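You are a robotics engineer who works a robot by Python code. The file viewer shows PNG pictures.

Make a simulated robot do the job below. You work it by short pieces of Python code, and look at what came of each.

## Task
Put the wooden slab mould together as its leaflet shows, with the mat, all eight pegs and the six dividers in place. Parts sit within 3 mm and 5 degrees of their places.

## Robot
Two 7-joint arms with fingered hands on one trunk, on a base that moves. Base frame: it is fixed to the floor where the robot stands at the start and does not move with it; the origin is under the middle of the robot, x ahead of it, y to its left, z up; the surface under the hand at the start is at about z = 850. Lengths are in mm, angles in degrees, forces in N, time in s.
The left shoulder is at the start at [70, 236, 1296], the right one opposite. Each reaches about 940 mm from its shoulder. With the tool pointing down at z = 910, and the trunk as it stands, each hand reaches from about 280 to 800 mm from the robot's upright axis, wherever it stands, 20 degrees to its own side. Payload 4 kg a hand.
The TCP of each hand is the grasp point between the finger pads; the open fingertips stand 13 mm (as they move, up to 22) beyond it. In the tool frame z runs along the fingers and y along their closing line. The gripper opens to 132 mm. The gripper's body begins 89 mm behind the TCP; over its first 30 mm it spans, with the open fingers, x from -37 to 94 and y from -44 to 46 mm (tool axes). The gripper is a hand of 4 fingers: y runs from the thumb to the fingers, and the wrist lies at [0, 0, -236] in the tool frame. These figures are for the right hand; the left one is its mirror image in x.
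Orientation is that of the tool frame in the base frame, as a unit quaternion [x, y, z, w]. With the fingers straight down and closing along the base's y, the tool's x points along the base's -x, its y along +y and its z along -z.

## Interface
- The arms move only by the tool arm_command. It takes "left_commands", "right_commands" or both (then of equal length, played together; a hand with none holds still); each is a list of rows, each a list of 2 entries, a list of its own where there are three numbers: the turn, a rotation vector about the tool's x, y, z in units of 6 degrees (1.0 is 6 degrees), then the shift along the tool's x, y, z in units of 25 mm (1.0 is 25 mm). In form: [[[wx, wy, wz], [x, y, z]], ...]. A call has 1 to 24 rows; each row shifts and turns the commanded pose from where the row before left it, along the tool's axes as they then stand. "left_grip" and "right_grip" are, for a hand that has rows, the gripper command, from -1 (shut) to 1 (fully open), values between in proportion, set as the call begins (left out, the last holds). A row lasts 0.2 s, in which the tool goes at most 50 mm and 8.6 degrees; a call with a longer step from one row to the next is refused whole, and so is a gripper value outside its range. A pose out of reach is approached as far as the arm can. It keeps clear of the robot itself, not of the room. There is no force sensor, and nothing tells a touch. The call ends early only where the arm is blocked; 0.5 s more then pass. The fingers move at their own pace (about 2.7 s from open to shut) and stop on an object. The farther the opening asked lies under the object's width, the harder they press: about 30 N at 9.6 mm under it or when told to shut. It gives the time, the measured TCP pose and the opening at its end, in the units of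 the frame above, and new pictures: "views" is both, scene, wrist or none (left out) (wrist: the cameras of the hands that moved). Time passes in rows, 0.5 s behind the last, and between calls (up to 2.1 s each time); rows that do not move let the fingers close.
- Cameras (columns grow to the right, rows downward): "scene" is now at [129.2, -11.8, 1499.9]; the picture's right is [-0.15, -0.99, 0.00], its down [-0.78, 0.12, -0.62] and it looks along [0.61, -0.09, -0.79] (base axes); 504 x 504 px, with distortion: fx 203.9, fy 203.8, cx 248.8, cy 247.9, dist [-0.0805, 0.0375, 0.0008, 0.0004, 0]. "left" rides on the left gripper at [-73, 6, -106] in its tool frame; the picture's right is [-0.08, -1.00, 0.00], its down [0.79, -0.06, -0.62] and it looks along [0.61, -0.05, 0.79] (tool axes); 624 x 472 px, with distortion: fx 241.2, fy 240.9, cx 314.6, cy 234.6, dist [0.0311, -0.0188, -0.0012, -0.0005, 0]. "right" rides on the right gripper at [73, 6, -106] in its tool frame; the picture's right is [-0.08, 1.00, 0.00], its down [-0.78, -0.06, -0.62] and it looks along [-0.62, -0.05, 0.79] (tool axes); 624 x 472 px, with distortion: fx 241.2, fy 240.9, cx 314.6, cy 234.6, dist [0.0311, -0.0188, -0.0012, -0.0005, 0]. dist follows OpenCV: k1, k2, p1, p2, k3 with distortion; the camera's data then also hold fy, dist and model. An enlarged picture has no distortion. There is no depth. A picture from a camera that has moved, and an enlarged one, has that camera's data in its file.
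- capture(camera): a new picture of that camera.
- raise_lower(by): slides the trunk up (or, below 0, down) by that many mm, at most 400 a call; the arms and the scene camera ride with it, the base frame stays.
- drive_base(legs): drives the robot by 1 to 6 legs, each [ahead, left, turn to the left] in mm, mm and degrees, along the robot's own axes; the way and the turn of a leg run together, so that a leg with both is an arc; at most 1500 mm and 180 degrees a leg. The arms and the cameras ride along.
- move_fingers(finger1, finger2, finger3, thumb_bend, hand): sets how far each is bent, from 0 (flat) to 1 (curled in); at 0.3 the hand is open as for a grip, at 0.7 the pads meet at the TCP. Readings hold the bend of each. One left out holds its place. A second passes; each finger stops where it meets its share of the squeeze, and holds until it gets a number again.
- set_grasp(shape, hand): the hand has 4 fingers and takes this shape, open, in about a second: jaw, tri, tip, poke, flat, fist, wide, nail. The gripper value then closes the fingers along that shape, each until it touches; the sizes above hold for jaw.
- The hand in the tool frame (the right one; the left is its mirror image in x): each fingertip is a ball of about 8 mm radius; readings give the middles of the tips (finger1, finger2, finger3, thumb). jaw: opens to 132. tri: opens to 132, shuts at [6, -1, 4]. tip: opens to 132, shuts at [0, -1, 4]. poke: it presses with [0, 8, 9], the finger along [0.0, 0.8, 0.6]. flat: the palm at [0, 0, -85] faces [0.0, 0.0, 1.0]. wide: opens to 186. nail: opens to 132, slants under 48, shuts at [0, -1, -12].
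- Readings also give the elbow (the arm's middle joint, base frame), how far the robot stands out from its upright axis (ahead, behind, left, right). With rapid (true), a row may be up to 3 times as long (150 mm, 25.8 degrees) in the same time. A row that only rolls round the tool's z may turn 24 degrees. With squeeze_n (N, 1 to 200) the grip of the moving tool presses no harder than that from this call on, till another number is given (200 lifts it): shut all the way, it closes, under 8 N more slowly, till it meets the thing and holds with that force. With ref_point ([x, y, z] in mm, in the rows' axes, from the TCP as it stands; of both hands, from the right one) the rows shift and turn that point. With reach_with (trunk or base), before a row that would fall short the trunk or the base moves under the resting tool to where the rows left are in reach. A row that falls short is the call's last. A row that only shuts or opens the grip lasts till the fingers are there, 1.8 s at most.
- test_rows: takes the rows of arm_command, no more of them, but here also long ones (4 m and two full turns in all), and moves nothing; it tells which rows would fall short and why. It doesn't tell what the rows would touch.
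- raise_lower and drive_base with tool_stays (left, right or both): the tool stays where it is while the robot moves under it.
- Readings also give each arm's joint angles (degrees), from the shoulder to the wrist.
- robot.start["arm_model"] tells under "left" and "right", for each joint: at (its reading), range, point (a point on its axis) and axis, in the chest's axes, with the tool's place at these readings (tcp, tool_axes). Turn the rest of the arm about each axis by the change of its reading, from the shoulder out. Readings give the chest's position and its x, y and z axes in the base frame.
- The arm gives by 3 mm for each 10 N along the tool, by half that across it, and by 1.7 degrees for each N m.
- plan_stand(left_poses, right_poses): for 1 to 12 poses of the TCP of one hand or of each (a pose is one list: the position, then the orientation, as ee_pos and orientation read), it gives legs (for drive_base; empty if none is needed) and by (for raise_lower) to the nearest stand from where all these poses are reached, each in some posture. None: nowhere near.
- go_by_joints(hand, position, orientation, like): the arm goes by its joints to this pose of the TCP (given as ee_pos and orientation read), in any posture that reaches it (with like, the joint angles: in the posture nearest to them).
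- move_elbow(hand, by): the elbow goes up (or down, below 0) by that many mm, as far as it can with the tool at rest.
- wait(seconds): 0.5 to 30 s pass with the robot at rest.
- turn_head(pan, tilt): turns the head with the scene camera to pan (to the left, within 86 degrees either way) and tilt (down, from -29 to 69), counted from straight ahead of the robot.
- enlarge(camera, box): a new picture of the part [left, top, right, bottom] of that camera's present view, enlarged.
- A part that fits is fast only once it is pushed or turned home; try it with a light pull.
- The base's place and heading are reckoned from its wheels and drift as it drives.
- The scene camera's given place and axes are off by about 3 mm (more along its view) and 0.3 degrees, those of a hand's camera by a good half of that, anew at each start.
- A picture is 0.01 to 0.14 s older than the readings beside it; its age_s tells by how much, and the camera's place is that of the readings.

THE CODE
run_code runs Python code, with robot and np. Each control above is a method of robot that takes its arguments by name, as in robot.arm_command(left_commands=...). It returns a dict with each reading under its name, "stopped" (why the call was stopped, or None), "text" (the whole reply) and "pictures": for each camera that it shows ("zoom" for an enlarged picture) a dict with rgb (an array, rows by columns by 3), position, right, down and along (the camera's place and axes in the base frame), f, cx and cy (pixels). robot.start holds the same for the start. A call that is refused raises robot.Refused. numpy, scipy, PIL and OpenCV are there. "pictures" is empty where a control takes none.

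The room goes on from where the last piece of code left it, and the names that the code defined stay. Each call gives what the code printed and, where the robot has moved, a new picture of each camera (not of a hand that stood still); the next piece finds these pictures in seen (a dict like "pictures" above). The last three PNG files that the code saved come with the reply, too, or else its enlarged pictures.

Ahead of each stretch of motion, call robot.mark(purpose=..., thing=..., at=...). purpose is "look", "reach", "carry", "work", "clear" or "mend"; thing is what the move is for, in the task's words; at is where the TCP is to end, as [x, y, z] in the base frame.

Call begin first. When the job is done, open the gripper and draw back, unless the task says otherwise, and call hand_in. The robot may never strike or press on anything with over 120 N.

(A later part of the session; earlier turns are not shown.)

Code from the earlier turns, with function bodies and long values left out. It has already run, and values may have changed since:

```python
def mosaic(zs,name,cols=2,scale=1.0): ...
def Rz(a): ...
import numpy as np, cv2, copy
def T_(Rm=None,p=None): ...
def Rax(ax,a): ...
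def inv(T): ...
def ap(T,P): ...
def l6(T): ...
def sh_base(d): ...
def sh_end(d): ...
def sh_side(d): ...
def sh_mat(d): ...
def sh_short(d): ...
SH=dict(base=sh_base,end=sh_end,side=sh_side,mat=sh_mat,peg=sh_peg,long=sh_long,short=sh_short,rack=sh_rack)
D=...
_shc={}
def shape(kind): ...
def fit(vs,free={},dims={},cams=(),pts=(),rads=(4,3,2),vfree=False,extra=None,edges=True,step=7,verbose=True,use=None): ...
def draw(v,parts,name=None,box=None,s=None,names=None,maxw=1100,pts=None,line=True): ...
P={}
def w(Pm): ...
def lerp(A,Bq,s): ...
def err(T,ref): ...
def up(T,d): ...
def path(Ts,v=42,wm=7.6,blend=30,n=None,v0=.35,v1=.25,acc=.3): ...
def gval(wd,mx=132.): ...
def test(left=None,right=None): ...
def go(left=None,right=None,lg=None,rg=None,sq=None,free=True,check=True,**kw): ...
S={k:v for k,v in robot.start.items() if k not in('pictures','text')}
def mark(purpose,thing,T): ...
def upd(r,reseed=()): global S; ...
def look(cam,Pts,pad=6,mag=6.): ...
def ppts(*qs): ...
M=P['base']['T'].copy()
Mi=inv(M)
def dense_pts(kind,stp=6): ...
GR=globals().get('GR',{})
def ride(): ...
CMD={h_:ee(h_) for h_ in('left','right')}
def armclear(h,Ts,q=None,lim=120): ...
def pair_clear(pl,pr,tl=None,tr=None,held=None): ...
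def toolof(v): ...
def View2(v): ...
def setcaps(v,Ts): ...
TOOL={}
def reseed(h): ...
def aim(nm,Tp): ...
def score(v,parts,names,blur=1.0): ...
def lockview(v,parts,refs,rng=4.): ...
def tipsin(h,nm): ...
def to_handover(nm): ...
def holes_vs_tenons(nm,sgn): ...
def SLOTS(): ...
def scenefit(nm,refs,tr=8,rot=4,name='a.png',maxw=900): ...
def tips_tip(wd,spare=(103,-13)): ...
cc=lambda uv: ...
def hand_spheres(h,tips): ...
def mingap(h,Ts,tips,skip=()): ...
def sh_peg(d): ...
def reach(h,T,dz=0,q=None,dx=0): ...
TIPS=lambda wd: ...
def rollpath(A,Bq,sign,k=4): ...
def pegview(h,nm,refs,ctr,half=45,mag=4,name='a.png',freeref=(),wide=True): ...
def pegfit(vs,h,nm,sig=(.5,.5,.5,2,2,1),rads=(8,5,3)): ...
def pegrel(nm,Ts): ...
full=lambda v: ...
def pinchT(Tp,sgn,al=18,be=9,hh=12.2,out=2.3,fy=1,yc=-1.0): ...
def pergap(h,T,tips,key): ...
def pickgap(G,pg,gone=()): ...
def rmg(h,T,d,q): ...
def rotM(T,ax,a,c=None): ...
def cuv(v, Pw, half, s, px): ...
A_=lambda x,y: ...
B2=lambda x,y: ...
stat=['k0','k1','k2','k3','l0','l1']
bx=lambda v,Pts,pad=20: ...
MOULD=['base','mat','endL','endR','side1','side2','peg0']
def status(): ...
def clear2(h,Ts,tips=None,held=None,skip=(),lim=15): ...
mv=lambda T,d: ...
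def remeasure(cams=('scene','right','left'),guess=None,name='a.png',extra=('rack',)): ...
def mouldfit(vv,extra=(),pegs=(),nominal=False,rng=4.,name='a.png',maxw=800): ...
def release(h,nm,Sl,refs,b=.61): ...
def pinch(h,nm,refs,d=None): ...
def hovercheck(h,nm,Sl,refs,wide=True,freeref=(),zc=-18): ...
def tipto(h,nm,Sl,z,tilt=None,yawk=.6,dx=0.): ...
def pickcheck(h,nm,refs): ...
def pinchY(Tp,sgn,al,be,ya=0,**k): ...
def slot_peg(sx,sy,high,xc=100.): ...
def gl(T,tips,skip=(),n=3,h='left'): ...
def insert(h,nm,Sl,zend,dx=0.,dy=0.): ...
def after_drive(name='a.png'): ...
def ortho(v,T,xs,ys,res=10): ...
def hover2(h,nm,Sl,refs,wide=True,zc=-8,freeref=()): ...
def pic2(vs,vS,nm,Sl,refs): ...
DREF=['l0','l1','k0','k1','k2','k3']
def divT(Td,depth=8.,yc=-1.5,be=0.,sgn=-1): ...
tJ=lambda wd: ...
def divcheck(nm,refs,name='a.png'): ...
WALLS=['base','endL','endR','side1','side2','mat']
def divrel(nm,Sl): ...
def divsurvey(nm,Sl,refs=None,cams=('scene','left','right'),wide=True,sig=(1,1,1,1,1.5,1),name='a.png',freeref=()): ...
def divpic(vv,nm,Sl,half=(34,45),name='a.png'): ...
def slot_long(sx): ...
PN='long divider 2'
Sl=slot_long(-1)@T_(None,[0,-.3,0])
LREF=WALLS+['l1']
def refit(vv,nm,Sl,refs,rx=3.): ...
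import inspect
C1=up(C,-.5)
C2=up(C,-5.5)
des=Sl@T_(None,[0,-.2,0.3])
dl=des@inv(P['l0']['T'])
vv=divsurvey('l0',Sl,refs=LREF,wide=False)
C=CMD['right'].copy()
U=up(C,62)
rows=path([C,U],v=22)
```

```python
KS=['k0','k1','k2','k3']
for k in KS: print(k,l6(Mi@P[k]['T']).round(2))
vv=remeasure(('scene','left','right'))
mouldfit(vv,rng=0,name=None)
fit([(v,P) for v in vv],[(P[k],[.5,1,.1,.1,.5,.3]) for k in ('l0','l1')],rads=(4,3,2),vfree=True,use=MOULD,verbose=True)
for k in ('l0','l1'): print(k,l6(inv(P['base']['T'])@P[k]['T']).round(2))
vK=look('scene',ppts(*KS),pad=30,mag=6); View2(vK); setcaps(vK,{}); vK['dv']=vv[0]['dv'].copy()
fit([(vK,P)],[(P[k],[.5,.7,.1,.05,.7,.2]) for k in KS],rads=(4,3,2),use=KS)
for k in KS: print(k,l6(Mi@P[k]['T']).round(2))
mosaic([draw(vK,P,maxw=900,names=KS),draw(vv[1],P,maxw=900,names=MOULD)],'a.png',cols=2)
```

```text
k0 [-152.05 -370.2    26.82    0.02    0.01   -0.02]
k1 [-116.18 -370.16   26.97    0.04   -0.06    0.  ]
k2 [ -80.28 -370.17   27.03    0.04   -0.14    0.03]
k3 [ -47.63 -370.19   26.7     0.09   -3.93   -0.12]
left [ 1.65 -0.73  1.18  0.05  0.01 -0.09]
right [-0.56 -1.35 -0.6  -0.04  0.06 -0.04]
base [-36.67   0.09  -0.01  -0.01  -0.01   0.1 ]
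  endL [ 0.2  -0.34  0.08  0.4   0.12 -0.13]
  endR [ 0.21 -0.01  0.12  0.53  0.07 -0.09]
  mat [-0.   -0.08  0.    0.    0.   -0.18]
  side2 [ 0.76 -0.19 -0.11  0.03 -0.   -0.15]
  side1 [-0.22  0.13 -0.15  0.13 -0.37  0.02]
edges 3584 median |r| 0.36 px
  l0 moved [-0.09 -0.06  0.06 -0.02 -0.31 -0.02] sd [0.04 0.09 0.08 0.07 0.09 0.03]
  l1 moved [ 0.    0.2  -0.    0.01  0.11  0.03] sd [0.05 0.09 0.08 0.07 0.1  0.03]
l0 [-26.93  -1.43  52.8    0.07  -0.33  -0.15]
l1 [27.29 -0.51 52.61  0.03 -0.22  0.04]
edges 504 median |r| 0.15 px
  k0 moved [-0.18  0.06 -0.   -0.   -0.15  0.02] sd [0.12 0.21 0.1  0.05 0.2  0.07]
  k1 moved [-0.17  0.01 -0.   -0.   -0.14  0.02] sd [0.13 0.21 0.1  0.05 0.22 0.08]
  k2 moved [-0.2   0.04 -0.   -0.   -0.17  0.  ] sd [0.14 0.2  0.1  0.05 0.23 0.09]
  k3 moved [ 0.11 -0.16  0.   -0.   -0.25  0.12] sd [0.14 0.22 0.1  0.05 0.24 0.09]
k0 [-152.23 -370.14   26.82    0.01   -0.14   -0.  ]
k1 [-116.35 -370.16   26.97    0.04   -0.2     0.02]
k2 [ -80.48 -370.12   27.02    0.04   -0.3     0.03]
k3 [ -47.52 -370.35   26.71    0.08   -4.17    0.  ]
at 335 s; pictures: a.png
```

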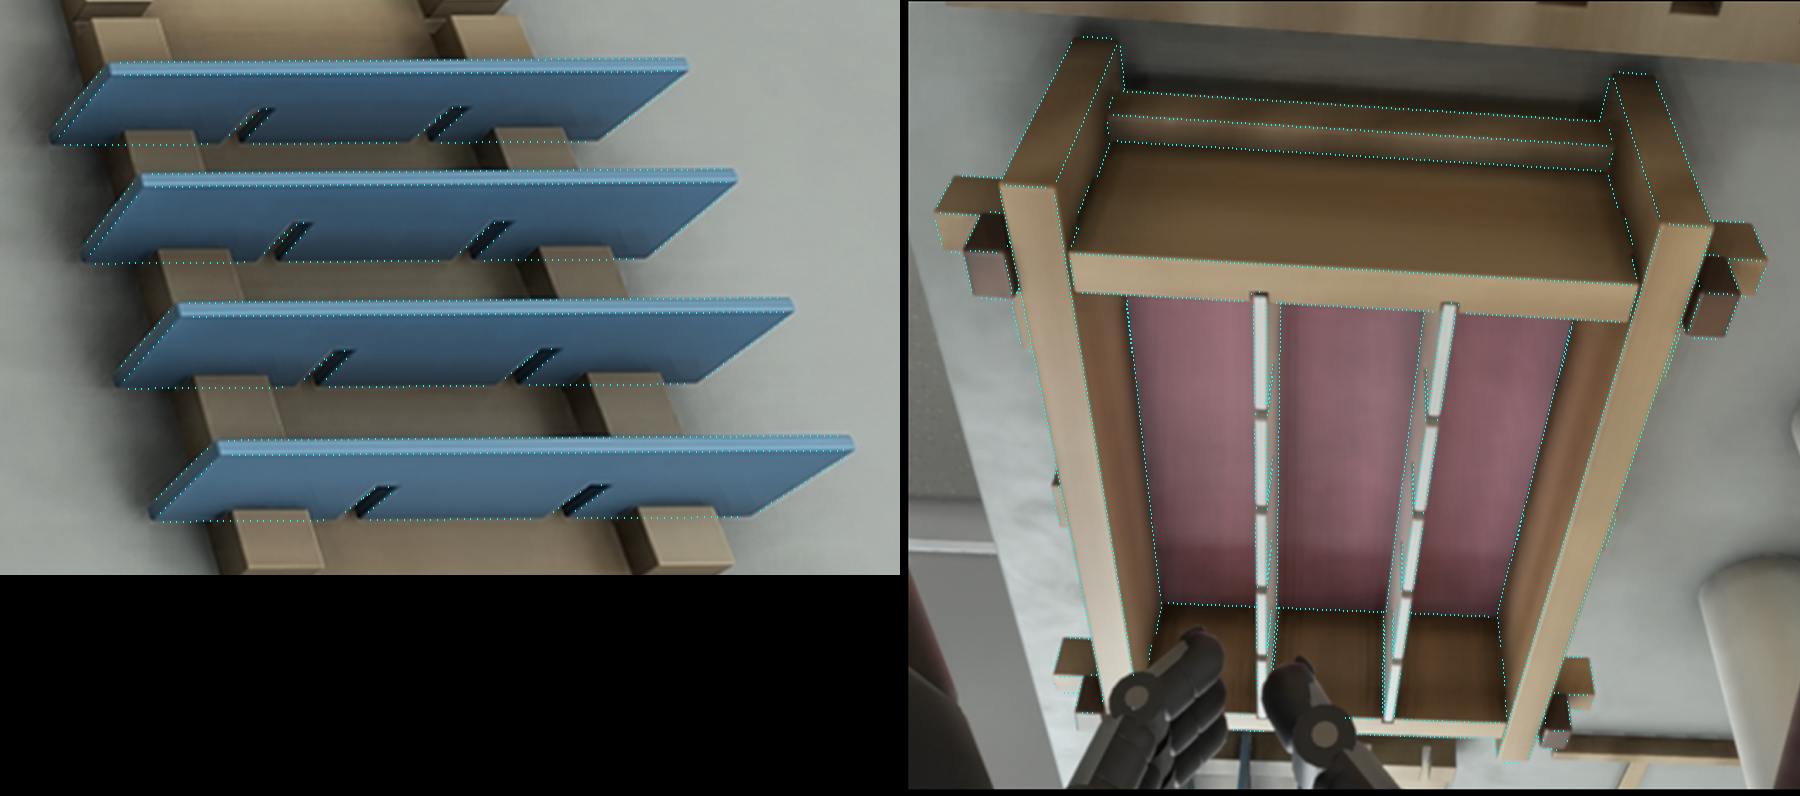

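```python
print(S['right_bend'],S['right_fingertips'],S['left_bend'],S['left_fingertips'])
def slot_short(k,z=52.6):
    """seat of a short divider: k=-1.5..1.5 along the mould; its local x is the base's -y (fingers on its -x side = base +y)"""
    B_=P['base']['T']; a=ap(inv(B_)@P['l0']['T'],[0,k*D['lp'],0]); b=ap(inv(B_)@P['l1']['T'],[0,k*D['lp'],0])
    c=(a+b)/2; yaw=np.degrees(np.arctan2(b[1]-a[1],b[0]-a[0]))
    return B_@T_(Rz(-90+.6*yaw),[c[0],c[1],z])
for k in (-1.5,-.5,.5,1.5): print(k,l6(inv(P['base']['T'])@slot_short(k)).round(2))
G=divT(P['k0']['T'],6.5,-.75,4.); print(l6(Mi@G).round(1)); print((Mi@G)[:3,:3].round(2))
print(gl(G,tips_tip(10),skip=('k0',),h='right'))
for k in (-1.5,-.5,.5,1.5):
    Tp=divT(slot_short(k),6.5,-.75,4.); print(k,(Mi@Tp)[:3,:4].round(2).tolist(),gl(Tp,tips_tip(10),h='right',n=4))
H=up(G,30)
rows=path([CMD['right'],w(np.array([0,0,0]))*0+CMD['right'] if False else up(H,45),H],v=42,blend=40)
print(len(rows)); print(test(right=list(rows)+[G]))
clear2('right',rows,tips=tips_tip(10),lim=30)
```

```text
[0.67, 0.67, 0.67, 0.67] [[23.0, 13.3, 4.7], [0.4, 12.9, 4.7], [-23.1, 13.3, 4.9], [-0.1, -15.1, 3.3]] [0.01, 0.3, 0.0, 0.25] [[-22.8, 102.7, -12.9], [-0.7, 73.5, 5.5], [23.3, 103.6, -12.2], [-0.7, -76.2, 4.3]]
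-1.5 [  0.11 -74.17  52.6   -0.    -0.   -89.42]
-0.5 [  0.15 -25.37  52.6    0.    -0.   -89.42]
0.5 [  0.2   23.44  52.6   -0.    -0.   -89.42]
1.5 [  0.24  72.24  52.6    0.    -0.   -89.41]
[-152.7 -370.1   24.8  125.3 -125.3   -4.2]
[[-0.   -1.   -0.07]
 [-1.   -0.    0.  ]
 [-0.    0.07 -1.  ]]
[('k1', 4.0), ('divrack', 16.8), ('k2', 30.1)]
-1.5 [[-1.0, -0.01, -0.0, -36.45], [-0.01, 1.0, 0.07, -73.62], [-0.0, 0.07, -1.0, 50.55]] [('l0', 9.8), ('l1', 10.3), ('endL', 13.5), ('mat', 35.0)]
-0.5 [[-1.0, -0.01, -0.0, -36.49], [-0.01, 1.0, 0.07, -24.82], [-0.0, 0.07, -1.0, 50.54]] [('l0', 9.7), ('l1', 10.2), ('mat', 35.0), ('endR', 38.5)]
0.5 [[-1.0, -0.01, -0.0, -36.53], [-0.01, 1.0, 0.07, 23.98], [-0.0, 0.07, -1.0, 50.53]] [('endR', 9.9), ('l0', 10.1), ('l1', 10.5), ('mat', 35.0)]
1.5 [[-1.0, -0.01, -0.0, -36.56], [-0.01, 1.0, 0.07, 72.79], [-0.0, 0.07, -1.0, 50.51]] [('endR', 14.2), ('l1', 16.2), ('l0', 16.5), ('mat', 35.0)]
13
True
right 13 rows: - | - | - | - | - | - | - | - | - | - | - | k0 27.8 | k0 18.8
at 335 s; pictures: scene
```

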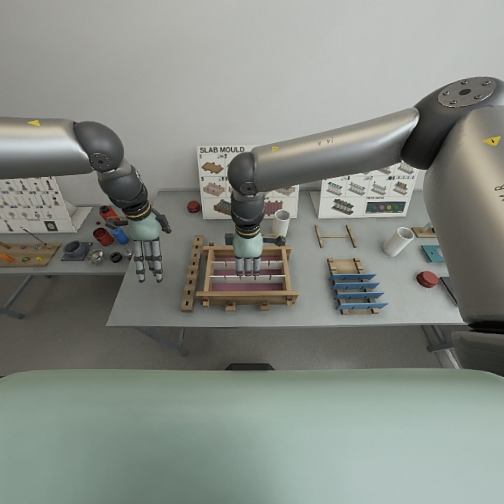

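```python
for dep,be in ((5.5,3),(6,3),(5.5,4),(5,3)):
    print(dep,be,gl(divT(P['k0']['T'],dep,-.75,be),tips_tip(10),skip=('k0',),h='right',n=1))
KD,KB=5.5,3.
PN='short divider 1'; NM='k0'
G=divT(P[NM]['T'],KD,-.75,KB); H=up(G,19)
mark('reach',PN,G)
upd(robot.move_fingers(finger1=0,finger3=0,hand='right'))
print(S['right_bend'],S['right_fingertips'],S['right_gripper_width'])
rows=path([CMD['right'],up(H,62),H],v=42,blend=45)
clear2('right',rows,lim=30)
go(right=rows)
print(S['right_bend'],S['right_fingertips'],S['right_gripper_width'])
v=divcheck(NM,DREF)
```

```text
5.5 3 [('k1', 5.0)]
6 3 [('k1', 4.8)]
5.5 4 [('k1', 4.6)]
5 3 [('k1', 5.3)]
[0.48, 0.67, 0.49, 0.67] [[23.1, 42.4, 10.1], [0.4, 12.9, 4.7], [-23.4, 43.2, 10.3], [-0.1, -15.1, 3.3]] 47.6
right 13 rows: - | - | - | - | - | - | - | - | - | - | - | k0 18.6 | k0 10.1
right M-pos [-153.1 -366.5   43.8] w 108.6 q [110, 73, -130, 128, -72, -6, -38] elbow [-314. -569.  461.] | off (M axes) [-0.4   3.67 -0.92 -0.35 -0.22 -0.07]
[0.0, 0.67, 0.0, 0.67] [[22.6, 105.4, -14.4], [0.4, 12.9, 4.7], [-22.9, 103.6, -12.5], [-0.1, -15.1, 3.3]] 108.6
edges 1285 median |r| 0.36 px
  k0 moved [-0.08 -0.03  0.01  0.   -0.13 -0.12] sd [0.06 0.07 0.09 0.05 0.08 0.04]
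tool-cmd [ 0.24  0.42  1.08 -0.06 -0.01 -0.14] [-152.31 -370.17   26.83    0.02   -0.27   -0.12]
tips in k0 [[-105.1, -18.2, 37.9], [-13.6, 3.7, 14.0], [-103.3, 27.3, 35.6], [14.4, 4.2, 14.0]]
a.png box 46 47 scale 0.839
at 340 s; pictures: scene, right, a.png
```

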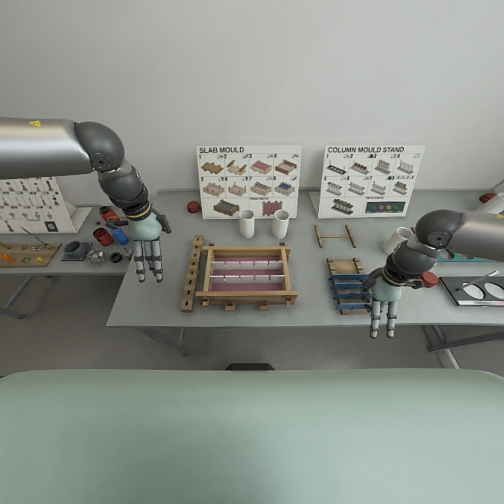

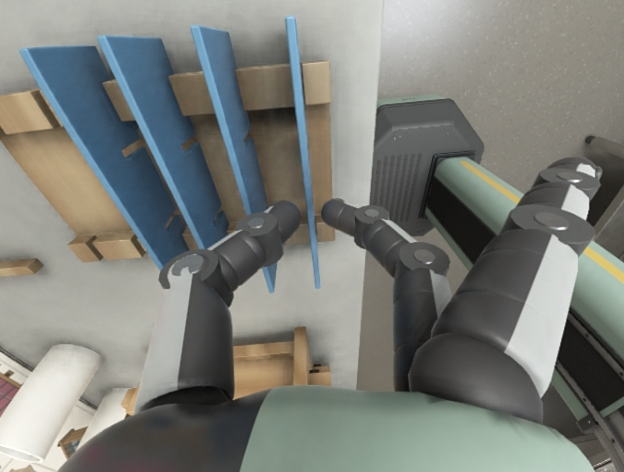

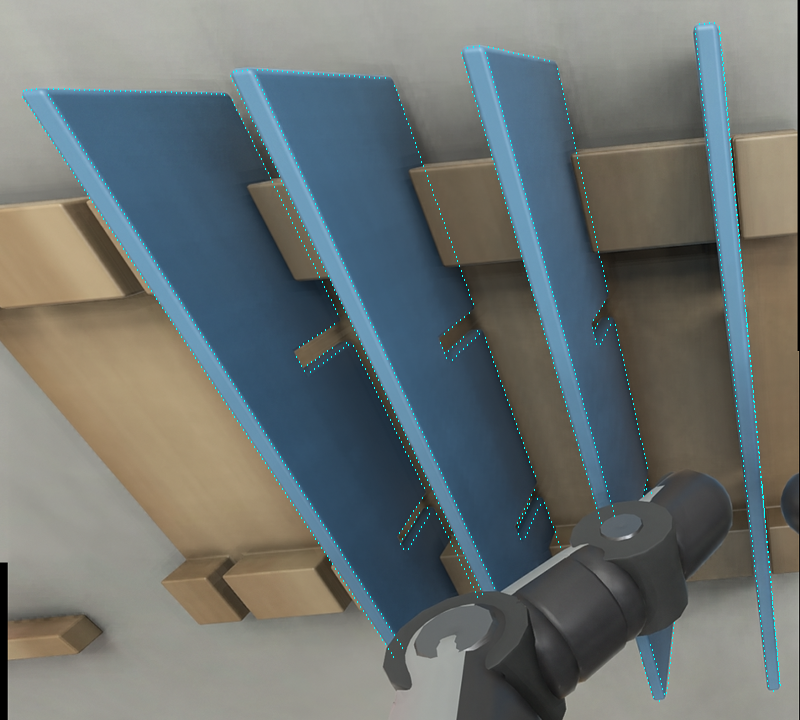

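```python
def pinchpose(nm,dep=KD,be=KB):
    """tool pose that puts the middle between the two tips at depth dep under the top edge"""
    G=divT(P[nm]['T'],dep,0,be); t=np.array(S['right_fingertips']); c=ap(inv(P[nm]['T'])@G,(t[1]+t[3])/2)
    return mv(G,P[nm]['T'][:3,:3]@(np.array([0,0,-dep])-c))
reseed('right'); G=pinchpose(NM)
rows=path([CMD['right'],up(G,9),G],v=10,blend=6)
clear2('right',rows,skip=(NM,))
mark('reach',PN,G)
go(right=rows)
v=divcheck(NM,DREF)
```

```text
right 5 rows: k1 14.3 | k1 11.7 | k1 8.3 | k1 5.7 | k1 4.7
right M-pos [-154.3 -370.4   24.3] w 108.6 q [104, 74, -127, 126, -70, -8, -41] elbow [-316. -570.  446.] | off (M axes) [-1.15 -0.34 -1.05  0.37  0.06  0.03]
edges 1261 median |r| 0.41 px
  k0 moved [ 0.16  0.11 -0.02 -0.01  0.11 -0.05] sd [0.06 0.06 0.09 0.05 0.08 0.04]
tool-cmd [ 0.14  0.02  1.35 -0.29 -0.02 -0.16] [-152.15 -370.06   26.81    0.01   -0.16   -0.17]
tips in k0 [[-106.6, -22.8, 18.6], [-15.2, -0.7, -5.2], [-104.2, 23.0, 16.8], [12.9, -0.2, -5.2]]
a.png box -18 24 scale 0.773
at 341 s; pictures: scene, right, a.png
```

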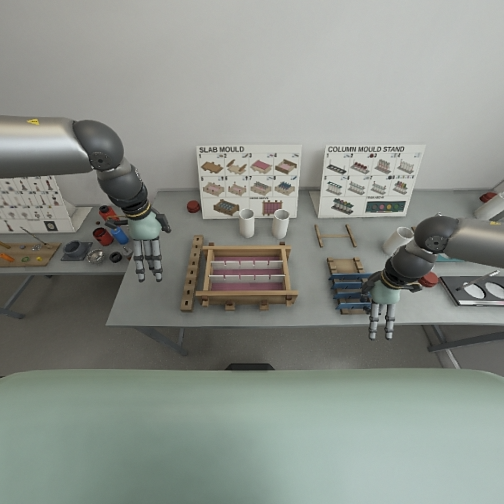

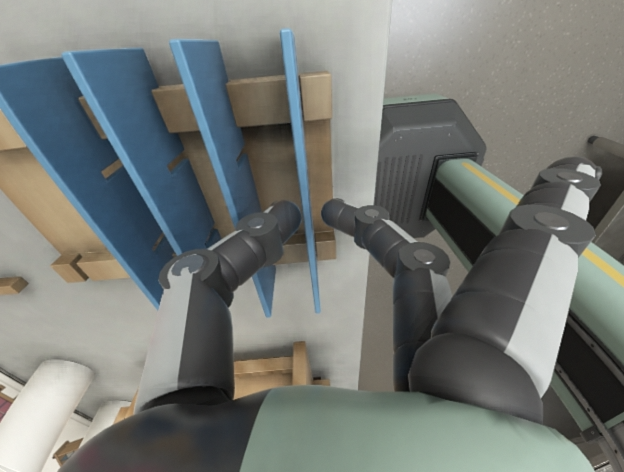

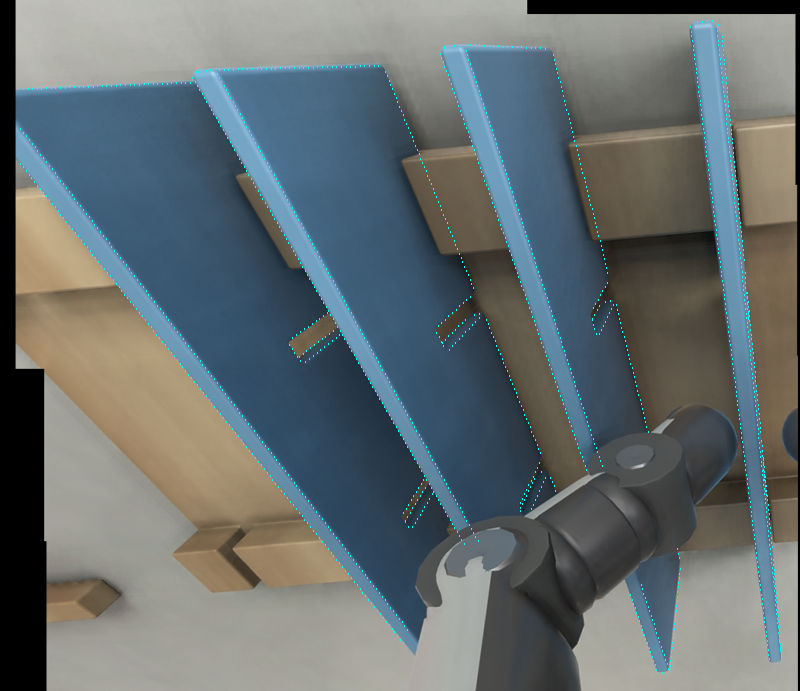

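```python
mark('reach',PN,G)
upd(robot.move_fingers(finger2=.74,thumb_bend=.74,hand='right'))
print(S['right_bend'],S['right_fingertips'],S['right_gripper_width'])
v=divcheck(NM,DREF)
```

```text
[0.0, 0.69, 0.0, 0.72] [[22.6, 105.4, -14.4], [-0.5, 9.9, 3.5], [-23.2, 103.0, -12.7], [0.2, -6.2, 1.9]] 100.1
edges 1016 median |r| 0.40 px
  k0 moved [-0.39  0.21 -0.    0.   -0.16 -0.07] sd [0.09 0.07 0.1  0.05 0.6  0.08]
tool-cmd [ 0.35 -0.75  1.68  0.04 -0.03  0.05] [-152.54 -369.85   26.81    0.01   -0.33   -0.25]
tips in k0 [[-105.8, -24.4, 19.1], [-11.5, -0.8, -3.7], [-103.7, 21.4, 17.6], [4.6, -1.4, -3.0]]
a.png box -18 35 scale 0.772
at 342 s; pictures: scene, right, a.png
```

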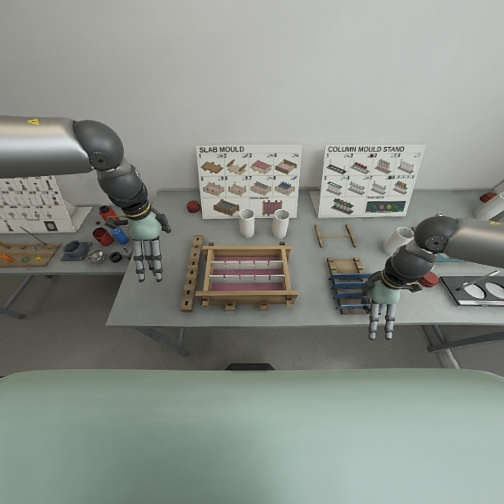

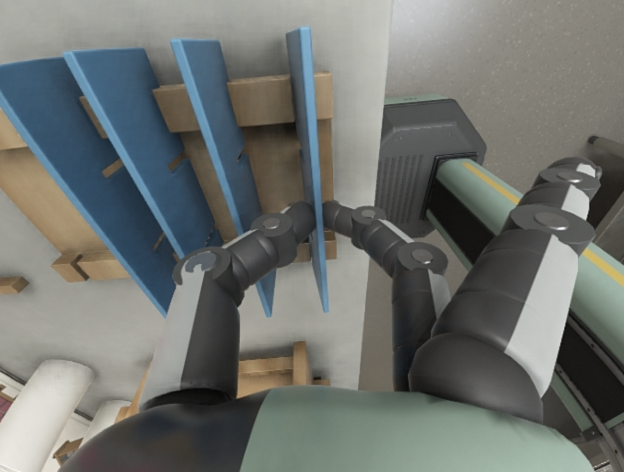

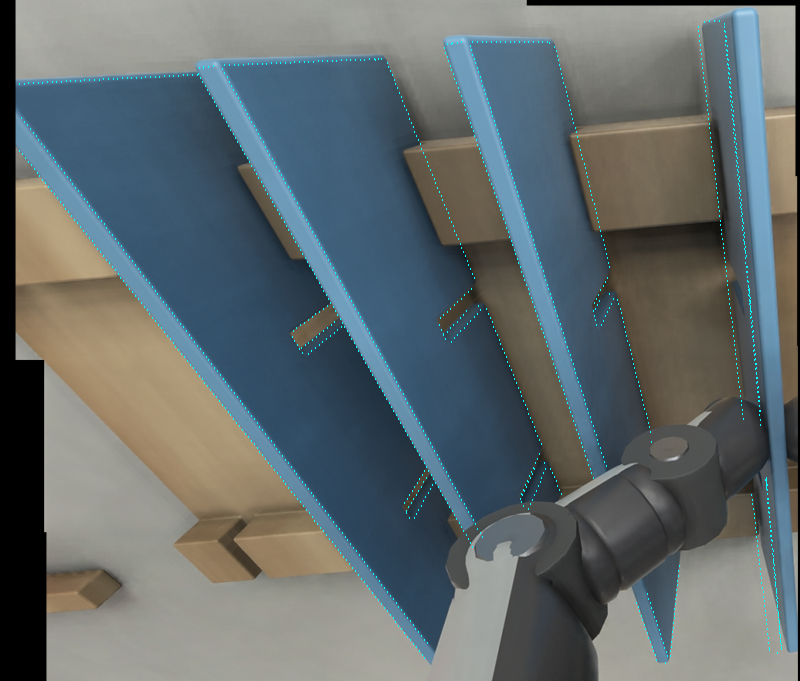

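```python
def inhand(nm,v,refs,ro=(-6,-4,-2,0,2),pivot=-44,sig=(1,1,1,1,1.5,1)):
    best=None; T0=P[nm]['T'].copy()
    for r in ro:
        P[nm]['T']=T0@T_(None,[0,0,pivot])@T_(Rax('y',r))@T_(None,[0,0,-pivot])
        fit([(v,P)],[(P[nm],list(sig))],rads=(5,3,2),use=[nm],verbose=False,step=8); sc=score(v,P,[nm])
        if best is None or sc>best[0]: best=(sc,P[nm]['T'].copy())
    P[nm]['T']=best[1]
    fit([(v,P)],[(P[nm],list(sig))],rads=(3,2),vfree=True,use=list(refs)+[nm],verbose=False); TOOL['right']=toolof(v)
    GR[nm]=('right',inv(TOOL['right'])@P[nm]['T']); print(nm,l6(Mi@P[nm]['T']).round(2),'tool-cmd',err(TOOL['right'],CMD['right']).round(2)); tipsin('right',nm)
DREF.remove(NM); stat.remove(NM)
inhand(NM,v,DREF,sig=(1,1,.1,.05,1.5,.5))
draw(v,P,'a.png',maxw=800,names=KS)
```

```text
k0 [-157.9  -370.14   26.45   -0.02   -7.91   -0.05] tool-cmd [ 0.35 -0.74  1.7   0.03 -0.03  0.05]
tips in k0 [[-97.1, -23.7, 32.5], [-6.6, -0.4, -2.6], [-95.0, 22.1, 30.8], [9.5, -1.1, -4.0]]
a.png box -18 27 scale 0.762
at 342 s; pictures: a.png
```

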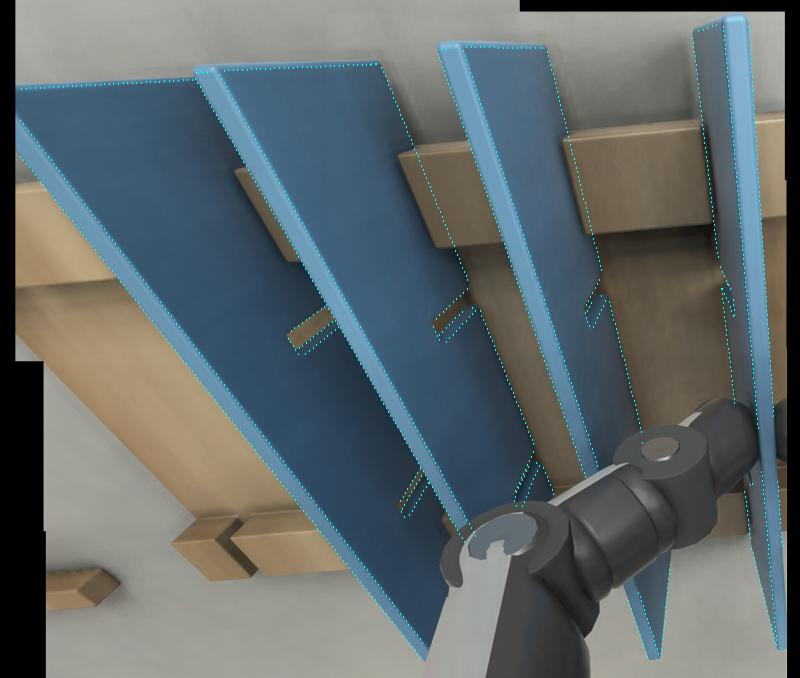

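```python
C=CMD['right'].copy(); Mx=lambda T,d:mv(T,M[:3,:3]@np.array(d,float))
rows=[Mx(C,[2.5,0,.5]),Mx(C,[4.2,0,3]),Mx(C,[4,0,9]),Mx(C,[3.6,0,17]),Mx(C,[3.2,0,25]),Mx(C,[3,0,30])]
mark('carry',PN,rows[-1])
go(right=rows)
print(S['right_bend'],S['right_fingertips'])
ride()
v=look('right',ppts(*KS),pad=8,mag=3); View2(v); setcaps(v,{}); lockview(v,{**P,NM:dict(P[NM],skip=True)},DREF); setcaps(v,{})
P[NM]['T']=toolof(v)@GR[NM][1]
inhand(NM,v,DREF,ro=(-2,0,2,4,6,8),pivot=-3.5)
draw(v,P,'a.png',maxw=800,names=KS)
```

```text
right M-pos [-150.9 -372.3   55.1] w 100.1 q [108, 75, -124, 128, -75, -4, -39] elbow [-325. -572.  452.] | off (M axes) [ 0.4  -1.9   0.8  -0.07 -0.09  0.  ]
[0.0, 0.69, 0.0, 0.72] [[22.6, 105.4, -14.4], [0.7, 11.3, 4.1], [-23.2, 103.0, -12.7], [0.2, -6.2, 1.9]]
k0 [-154.19 -369.86   56.56    0.12   -4.18   -0.27] tool-cmd [ 0.36  1.44  0.84 -0.18 -0.04 -0.18]
tips in k0 [[-99.4, -23.6, 26.0], [-8.2, -1.7, -3.6], [-97.2, 22.2, 24.0], [9.5, -1.2, -3.5]]
a.png box 18 41 scale 0.900
at 344 s; pictures: scene, right, a.png
```

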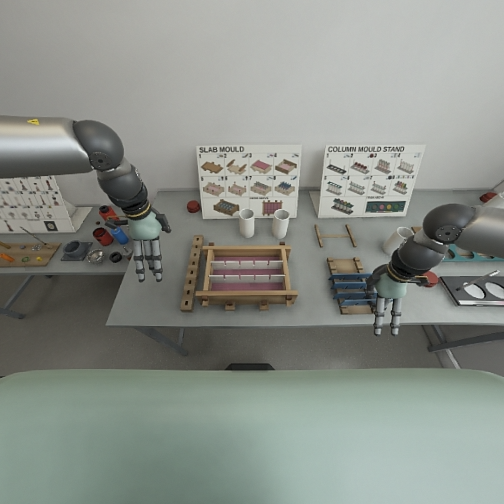

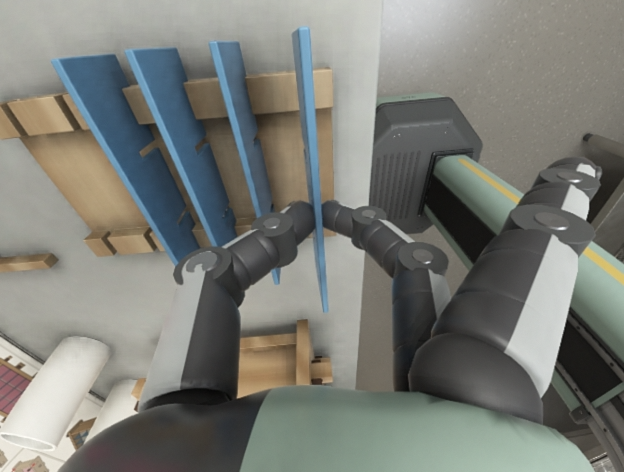

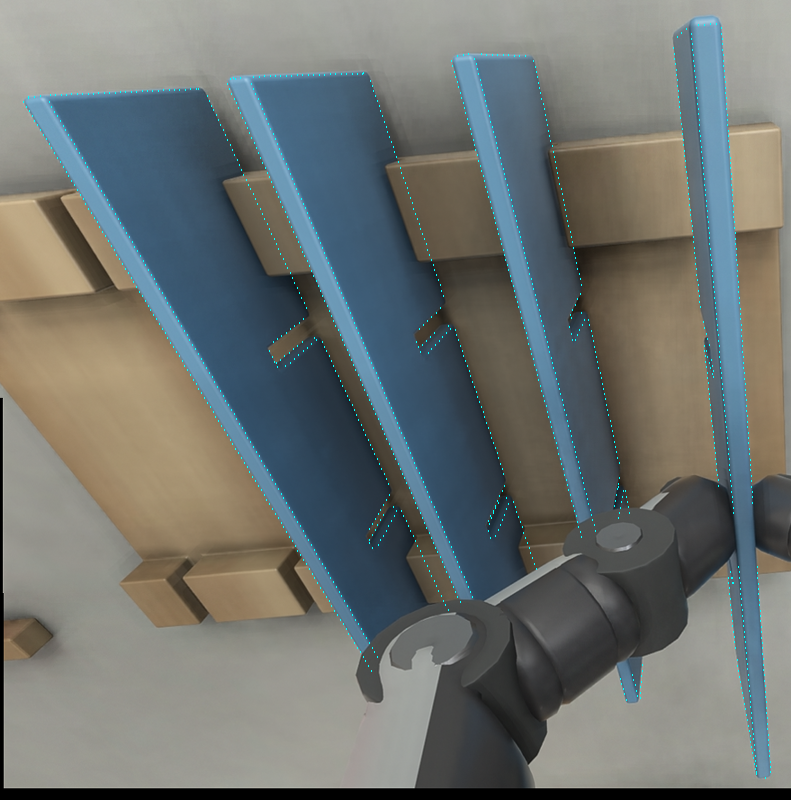

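```python
reseed('right'); Sl=slot_short(-1.5)
KREF=WALLS+['l0','l1']
H=aim(NM,Sl@T_(None,[0,0,54.]))
C=CMD['right']; zH=(Mi@H)[2,3]; zC=(Mi@C)[2,3]
A=up(C,zH+22-zC); B=up(H,22)
A1=lerp(A,B,.06); A1=T_(None,[0,0,0])@A1
rows=path([C,A,B,H],v=36,wm=7.4,blend=28)
print(len(rows),test(right=rows))
clear2('right',rows,held=NM,lim=30)
print((Mi@H).round(2))
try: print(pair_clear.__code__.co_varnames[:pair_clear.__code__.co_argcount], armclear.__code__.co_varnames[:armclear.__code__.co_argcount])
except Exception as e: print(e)
```

```text
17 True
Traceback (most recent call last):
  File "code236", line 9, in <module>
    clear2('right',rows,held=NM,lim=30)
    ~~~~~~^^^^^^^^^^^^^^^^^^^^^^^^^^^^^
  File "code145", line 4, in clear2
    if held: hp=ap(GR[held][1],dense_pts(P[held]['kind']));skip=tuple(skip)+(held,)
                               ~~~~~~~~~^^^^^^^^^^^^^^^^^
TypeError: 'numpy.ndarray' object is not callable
at 344 s; pictures: scene
```

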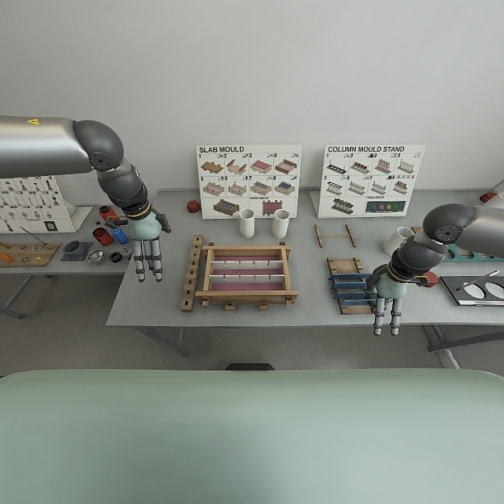

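```python
import traceback, gc, types
try: dense_pts('short')
except Exception: traceback.print_exc()
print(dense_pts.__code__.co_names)
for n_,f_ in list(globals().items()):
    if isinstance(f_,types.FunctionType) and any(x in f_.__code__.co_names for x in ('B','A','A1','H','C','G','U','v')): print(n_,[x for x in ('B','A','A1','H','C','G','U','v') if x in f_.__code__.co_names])
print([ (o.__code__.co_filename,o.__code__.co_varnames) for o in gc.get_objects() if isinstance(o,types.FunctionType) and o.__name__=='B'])
```

```text
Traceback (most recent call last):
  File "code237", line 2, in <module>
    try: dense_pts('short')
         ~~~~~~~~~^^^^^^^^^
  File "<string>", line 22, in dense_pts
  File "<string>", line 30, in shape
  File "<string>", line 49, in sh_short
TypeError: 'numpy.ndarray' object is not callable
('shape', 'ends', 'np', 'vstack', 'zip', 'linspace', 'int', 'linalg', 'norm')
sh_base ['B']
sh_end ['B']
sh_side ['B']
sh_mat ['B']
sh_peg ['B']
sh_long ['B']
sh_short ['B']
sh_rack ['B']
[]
at 344 s; pictures: none, as the robot has not moved
```

```python
import dis
dis.dis(sh_short); dis.dis(sh_mat); dis.dis(sh_peg); dis.dis(shape)
```

```text
47           RESUME                   0

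  48           LOAD_FAST                0 (d)
               LOAD_CONST               1 ('dT')
               BINARY_SUBSCR
               LOAD_CONST               2 (2)
               BINARY_OP               11 (/)
               STORE_FAST               1 (t)

  49           LOAD_GLOBAL              1 (B + NULL)
               LOAD_FAST                1 (t)
               UNARY_NEGATIVE
               LOAD_FAST_LOAD_FAST     16 (t, d)
               LOAD_CONST               3 ('kL')
               BINARY_SUBSCR
               UNARY_NEGATIVE
               LOAD_FAST                0 (d)
               LOAD_CONST               3 ('kL')
               BINARY_SUBSCR
               LOAD_FAST                0 (d)
               LOAD_CONST               4 ('dH')
               BINARY_SUBSCR
               UNARY_NEGATIVE
               LOAD_CONST               5 (0)
               CALL                     6
               BUILD_LIST               1
               LOAD_CONST               6 ((-1, 1))
               GET_ITER
               LOAD_FAST_AND_CLEAR      2 (k)
               SWAP                     2
       L1:     BUILD_LIST               0
               SWAP                     2
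               GET_ITER
       L2:     FOR_ITER                45 (to L3)
               STORE_FAST               2 (k)
               LOAD_GLOBAL              1 (B + NULL)
               LOAD_CONST               7 (-9)
               LOAD_CONST               8 (9)
               LOAD_FAST_LOAD_FAST     32 (k, d)
               LOAD_CONST               9 ('kp')
               BINARY_SUBSCR
               BINARY_OP                5 (*)
               LOAD_FAST                0 (d)
               LOAD_CONST              10 ('kw')
               BINARY_SUBSCR
               BINARY_OP               10 (-)
               LOAD_FAST_LOAD_FAST     32 (k, d)
               LOAD_CONST               9 ('kp')
               BINARY_SUBSCR
               BINARY_OP                5 (*)
               LOAD_FAST                0 (d)
               LOAD_CONST              10 ('kw')
               BINARY_SUBSCR
               BINARY_OP                0 (+)
               LOAD_CONST              11 (-99)
               LOAD_FAST                0 (d)
               LOAD_CONST              12 ('kd')
               BINARY_SUBSCR
               UNARY_NEGATIVE
               CALL                     6
               LIST_APPEND              2
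               JUMP_BACKWARD           47 (to L2)
       L3:     END_FOR
               POP_TOP
       L4:     SWAP                     2
               STORE_FAST               2 (k)
               BUILD_TUPLE              2
               RETURN_VALUE

  --   L5:     SWAP                     2
               POP_TOP

  49           SWAP                     2
               STORE_FAST               2 (k)
               RERAISE                  0
ExceptionTable:
  L1 to L4 -> L5 [3]
 41           RESUME                   0
              LOAD_GLOBAL              1 (B + NULL)
              LOAD_FAST                0 (d)
              LOAD_CONST               1 ('mX')
              BINARY_SUBSCR
              UNARY_NEGATIVE
              LOAD_FAST                0 (d)
              LOAD_CONST               1 ('mX')
              BINARY_SUBSCR
              LOAD_FAST                0 (d)
              LOAD_CONST               2 ('mY')
              BINARY_SUBSCR
              UNARY_NEGATIVE
              LOAD_FAST                0 (d)
              LOAD_CONST               2 ('mY')
              BINARY_SUBSCR
              LOAD_FAST                0 (d)
              LOAD_CONST               3 ('mT')
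              BINARY_SUBSCR
              UNARY_NEGATIVE
              LOAD_CONST               4 (0)
              CALL                     6
              BUILD_LIST               1
              BUILD_LIST               0
              BUILD_TUPLE              2
              RETURN_VALUE
  1           RESUME                   0
              LOAD_GLOBAL              1 (B + NULL)
              LOAD_FAST                0 (d)
              LOAD_CONST               1 ('pX')
              BINARY_SUBSCR
              UNARY_NEGATIVE
              LOAD_FAST                0 (d)
              LOAD_CONST               1 ('pX')
              BINARY_SUBSCR
              LOAD_FAST                0 (d)
              LOAD_CONST               2 ('pY')
              BINARY_SUBSCR
              UNARY_NEGATIVE
              LOAD_FAST                0 (d)
              LOAD_CONST               2 ('pY')
              BINARY_SUBSCR
              LOAD_CONST               3 (0)
              LOAD_FAST                0 (d)
              LOAD_CONST               4 ('pH')
              BINARY_SUBSCR
              CALL                     6
              LOAD_GLOBAL              1 (B + NULL)
              LOAD_FAST                0 (d)
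              LOAD_CONST               1 ('pX')
              BINARY_SUBSCR
              UNARY_NEGATIVE
              LOAD_FAST                0 (d)
              LOAD_CONST               1 ('pX')
              BINARY_SUBSCR
              LOAD_FAST                0 (d)
              LOAD_CONST               5 ('psy')
              BINARY_SUBSCR
              UNARY_NEGATIVE
              LOAD_FAST                0 (d)
              LOAD_CONST               5 ('psy')
              BINARY_SUBSCR
              LOAD_FAST                0 (d)
              LOAD_CONST               6 ('psl')
              BINARY_SUBSCR
              UNARY_NEGATIVE
              LOAD_CONST               3 (0)
              CALL                     6
              BUILD_LIST               2
              BUILD_LIST               0
              BUILD_TUPLE              2
              RETURN_VALUE
 29           RESUME                   0

 30           LOAD_FAST                0 (kind)
              LOAD_GLOBAL              1 (str + NULL)
              LOAD_GLOBAL              2 (SH)
              LOAD_FAST                0 (kind)
              BINARY_SUBSCR
              PUSH_NULL
              LOAD_GLOBAL              4 (D)
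              CALL                     1
              CALL                     1
              BUILD_TUPLE              2
              STORE_FAST               1 (key)

 31           LOAD_FAST                1 (key)
              LOAD_GLOBAL              6 (_shc)
              CONTAINS_OP              1
              POP_JUMP_IF_FALSE       62 (to L2)

 32           LOAD_GLOBAL              9 (len + NULL)
              LOAD_GLOBAL              6 (_shc)
              CALL                     1
              LOAD_CONST               1 (200)
              COMPARE_OP             148 (bool(>))
              POP_JUMP_IF_FALSE       20 (to L1)
              LOAD_GLOBAL              6 (_shc)
              LOAD_ATTR               11 (clear + NULL|self)
              CALL                     0
              POP_TOP

 33   L1:     LOAD_GLOBAL             13 (Shape + NULL)
              LOAD_FAST                0 (kind)
              LOAD_GLOBAL              4 (D)
              CALL                     2
              LOAD_GLOBAL              6 (_shc)
              LOAD_FAST                1 (key)
              STORE_SUBSCR

 34   L2:     LOAD_GLOBAL              6 (_shc)
              LOAD_FAST                1 (key)
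              BINARY_SUBSCR
              RETURN_VALUE
at 344 s; pictures: none, as the robot has not moved
```

```python
for k in list(_shc)[-8:]: print(k[0],k[1][:420])
dis.dis(sh_end) if False else None
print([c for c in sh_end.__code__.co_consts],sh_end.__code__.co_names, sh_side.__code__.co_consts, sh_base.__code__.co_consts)
```

```text
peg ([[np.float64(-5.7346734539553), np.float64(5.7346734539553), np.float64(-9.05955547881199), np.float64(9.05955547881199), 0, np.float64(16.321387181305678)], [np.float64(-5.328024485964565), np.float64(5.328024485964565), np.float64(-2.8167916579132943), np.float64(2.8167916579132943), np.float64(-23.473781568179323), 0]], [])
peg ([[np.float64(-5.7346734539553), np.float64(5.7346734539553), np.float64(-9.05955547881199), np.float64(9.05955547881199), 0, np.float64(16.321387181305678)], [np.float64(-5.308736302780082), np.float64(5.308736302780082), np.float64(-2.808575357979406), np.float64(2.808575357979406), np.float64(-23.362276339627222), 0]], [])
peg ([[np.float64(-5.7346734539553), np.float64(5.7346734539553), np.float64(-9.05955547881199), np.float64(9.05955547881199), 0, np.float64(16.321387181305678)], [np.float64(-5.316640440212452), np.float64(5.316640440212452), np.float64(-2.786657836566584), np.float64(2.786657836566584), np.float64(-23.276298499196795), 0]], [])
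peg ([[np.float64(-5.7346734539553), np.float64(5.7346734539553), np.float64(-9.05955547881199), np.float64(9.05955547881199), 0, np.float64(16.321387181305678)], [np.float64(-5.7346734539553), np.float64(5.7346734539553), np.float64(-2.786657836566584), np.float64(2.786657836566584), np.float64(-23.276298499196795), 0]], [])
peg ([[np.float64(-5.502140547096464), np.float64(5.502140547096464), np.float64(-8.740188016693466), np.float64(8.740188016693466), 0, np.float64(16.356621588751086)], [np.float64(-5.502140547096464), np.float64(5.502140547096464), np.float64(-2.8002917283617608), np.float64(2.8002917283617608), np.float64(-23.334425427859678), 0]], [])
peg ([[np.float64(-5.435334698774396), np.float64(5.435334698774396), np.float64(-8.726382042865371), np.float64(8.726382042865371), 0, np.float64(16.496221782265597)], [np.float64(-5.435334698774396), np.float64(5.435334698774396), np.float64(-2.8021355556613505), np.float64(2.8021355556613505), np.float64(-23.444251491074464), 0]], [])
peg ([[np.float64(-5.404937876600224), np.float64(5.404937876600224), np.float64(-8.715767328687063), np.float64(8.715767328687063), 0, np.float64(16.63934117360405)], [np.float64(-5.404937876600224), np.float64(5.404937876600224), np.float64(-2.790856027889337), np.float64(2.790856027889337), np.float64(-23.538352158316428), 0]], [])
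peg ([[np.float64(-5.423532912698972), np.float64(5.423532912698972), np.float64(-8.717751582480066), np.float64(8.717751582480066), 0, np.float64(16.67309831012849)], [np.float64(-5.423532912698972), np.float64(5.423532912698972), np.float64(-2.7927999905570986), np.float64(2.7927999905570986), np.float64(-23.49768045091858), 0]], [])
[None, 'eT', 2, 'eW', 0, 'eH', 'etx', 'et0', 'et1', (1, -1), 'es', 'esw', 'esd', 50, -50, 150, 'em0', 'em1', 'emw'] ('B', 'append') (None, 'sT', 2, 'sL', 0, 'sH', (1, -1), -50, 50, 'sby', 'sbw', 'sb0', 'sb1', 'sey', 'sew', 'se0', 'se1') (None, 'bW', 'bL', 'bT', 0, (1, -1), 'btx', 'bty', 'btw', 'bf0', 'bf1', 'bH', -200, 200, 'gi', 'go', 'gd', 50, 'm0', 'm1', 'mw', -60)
at 344 s; pictures: none, as the robot has not moved
```

```python
def B(x0,x1,y0,y1,z0,z1): return [min(x0,x1),max(x0,x1),min(y0,y1),max(y0,y1),min(z0,z1),max(z0,z1)]
print({k:((k,str(SH[k](D))) in _shc) for k in SH})
def carry_rows(nm,Sl,hov=54.):
    Hh=aim(nm,Sl@T_(None,[0,0,hov])); Cc=CMD['right']; zH=(Mi@Hh)[2,3]; zC=(Mi@Cc)[2,3]
    return path([Cc,up(Cc,zH+22-zC),up(Hh,22),Hh],v=36,wm=7.4,blend=28)
rows=carry_rows(NM,Sl)
print(len(rows),test(right=rows))
clear2('right',rows,held=NM,lim=30)
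print((Mi@rows[-1]).round(2))
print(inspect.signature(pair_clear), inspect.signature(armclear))
```

```text
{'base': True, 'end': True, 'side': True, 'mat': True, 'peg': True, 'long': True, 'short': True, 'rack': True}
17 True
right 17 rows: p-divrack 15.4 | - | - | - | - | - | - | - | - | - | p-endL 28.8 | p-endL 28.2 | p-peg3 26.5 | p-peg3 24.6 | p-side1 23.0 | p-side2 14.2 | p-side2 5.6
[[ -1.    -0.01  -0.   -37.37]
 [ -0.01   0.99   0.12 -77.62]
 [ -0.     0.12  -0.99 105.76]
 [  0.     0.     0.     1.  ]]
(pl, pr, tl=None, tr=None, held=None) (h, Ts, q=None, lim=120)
at 344 s; pictures: scene
```

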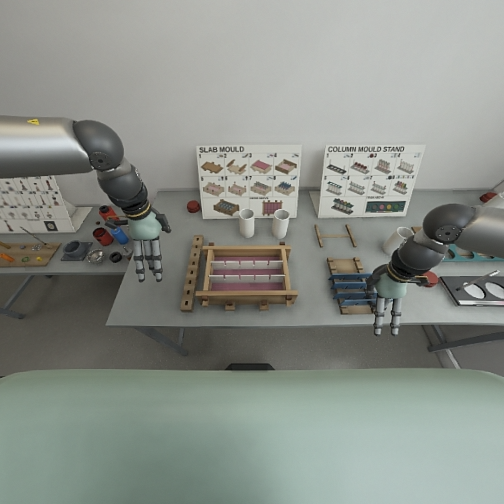

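```python
mark('carry',PN,rows[-1])
go(right=rows)
print(S['right_bend'],S['right_fingertips'])
vv=divsurvey(NM,Sl,refs=KREF,wide=True)
refit(vv,NM,Sl,KREF,rx=3)
mosaic([draw(v,P,maxw=630,names=[NM]+KREF) for v in vv],'a.png',cols=3)
```

```text
right M-pos [-38.3 -79.2 104.9] w 99.7 q [102, 28, -109, 112, -67, 6, 82] elbow [-120. -384.  495.] | off (M axes) [-0.94 -1.62 -0.82  0.29  0.14  0.31]
[0.0, 0.69, 0.0, 0.72] [[22.6, 105.4, -14.4], [0.7, 11.3, 4.1], [-23.2, 103.0, -12.7], [0.2, -6.2, 1.9]]
edges 5299 median |r| 0.39 px
  k0 moved [ 0.08 -0.13 -0.48 -0.26  0.47  0.08] sd [0.07 0.06 0.07 0.06 0.08 0.03]
  dv [('scene', [0.06, -0.13, 0.25, 0.02, -0.01, 0.03]), ('left', [0.21, 0.42, -0.39, 0.03, 0.05, -0.17]), ('right', [-1.41, 1.11, 0.35, 0.08, 0.03, -0.03])]
tool-cmd [ 0.53 -1.25  1.99  0.16  0.06 -0.03]
tips in k0 [[-100.2, -23.6, 24.3], [-8.7, -1.5, -4.2], [-97.9, 22.2, 23.0], [8.9, -1.0, -4.0]]
k0 lower ends (across, along, up): [[2.86, -1.34, 56.2], [2.51, -1.35, 55.31]] rot [-0.94  0.91  0.37]
-3.0 1905 [ 3.08 -0.57 55.61 -1.19 -0.46  0.44]
-2.0 2669 [ 3.47 -0.51 55.74 -0.92  0.9   0.42]
-1.0 2732 [ 3.5  -0.54 55.73 -0.94  0.96  0.37]
0.0 2739 [ 3.51 -0.54 55.73 -0.94  0.97  0.37]
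1.0 2742 [ 3.51 -0.53 55.73 -0.94  0.97  0.37]
2.0 2516 [ 3.54 -0.52 55.79 -0.92  1.17  0.34]
3.0 2131 [ 3.52 -0.51 56.01 -0.8   2.01  0.39]
k0 lower ends (across, along, up): [[2.87, -1.32, 56.19], [2.52, -1.33, 55.31]] rot [-0.94  0.97  0.37]
at 348 s; pictures: scene, right, a.png
```

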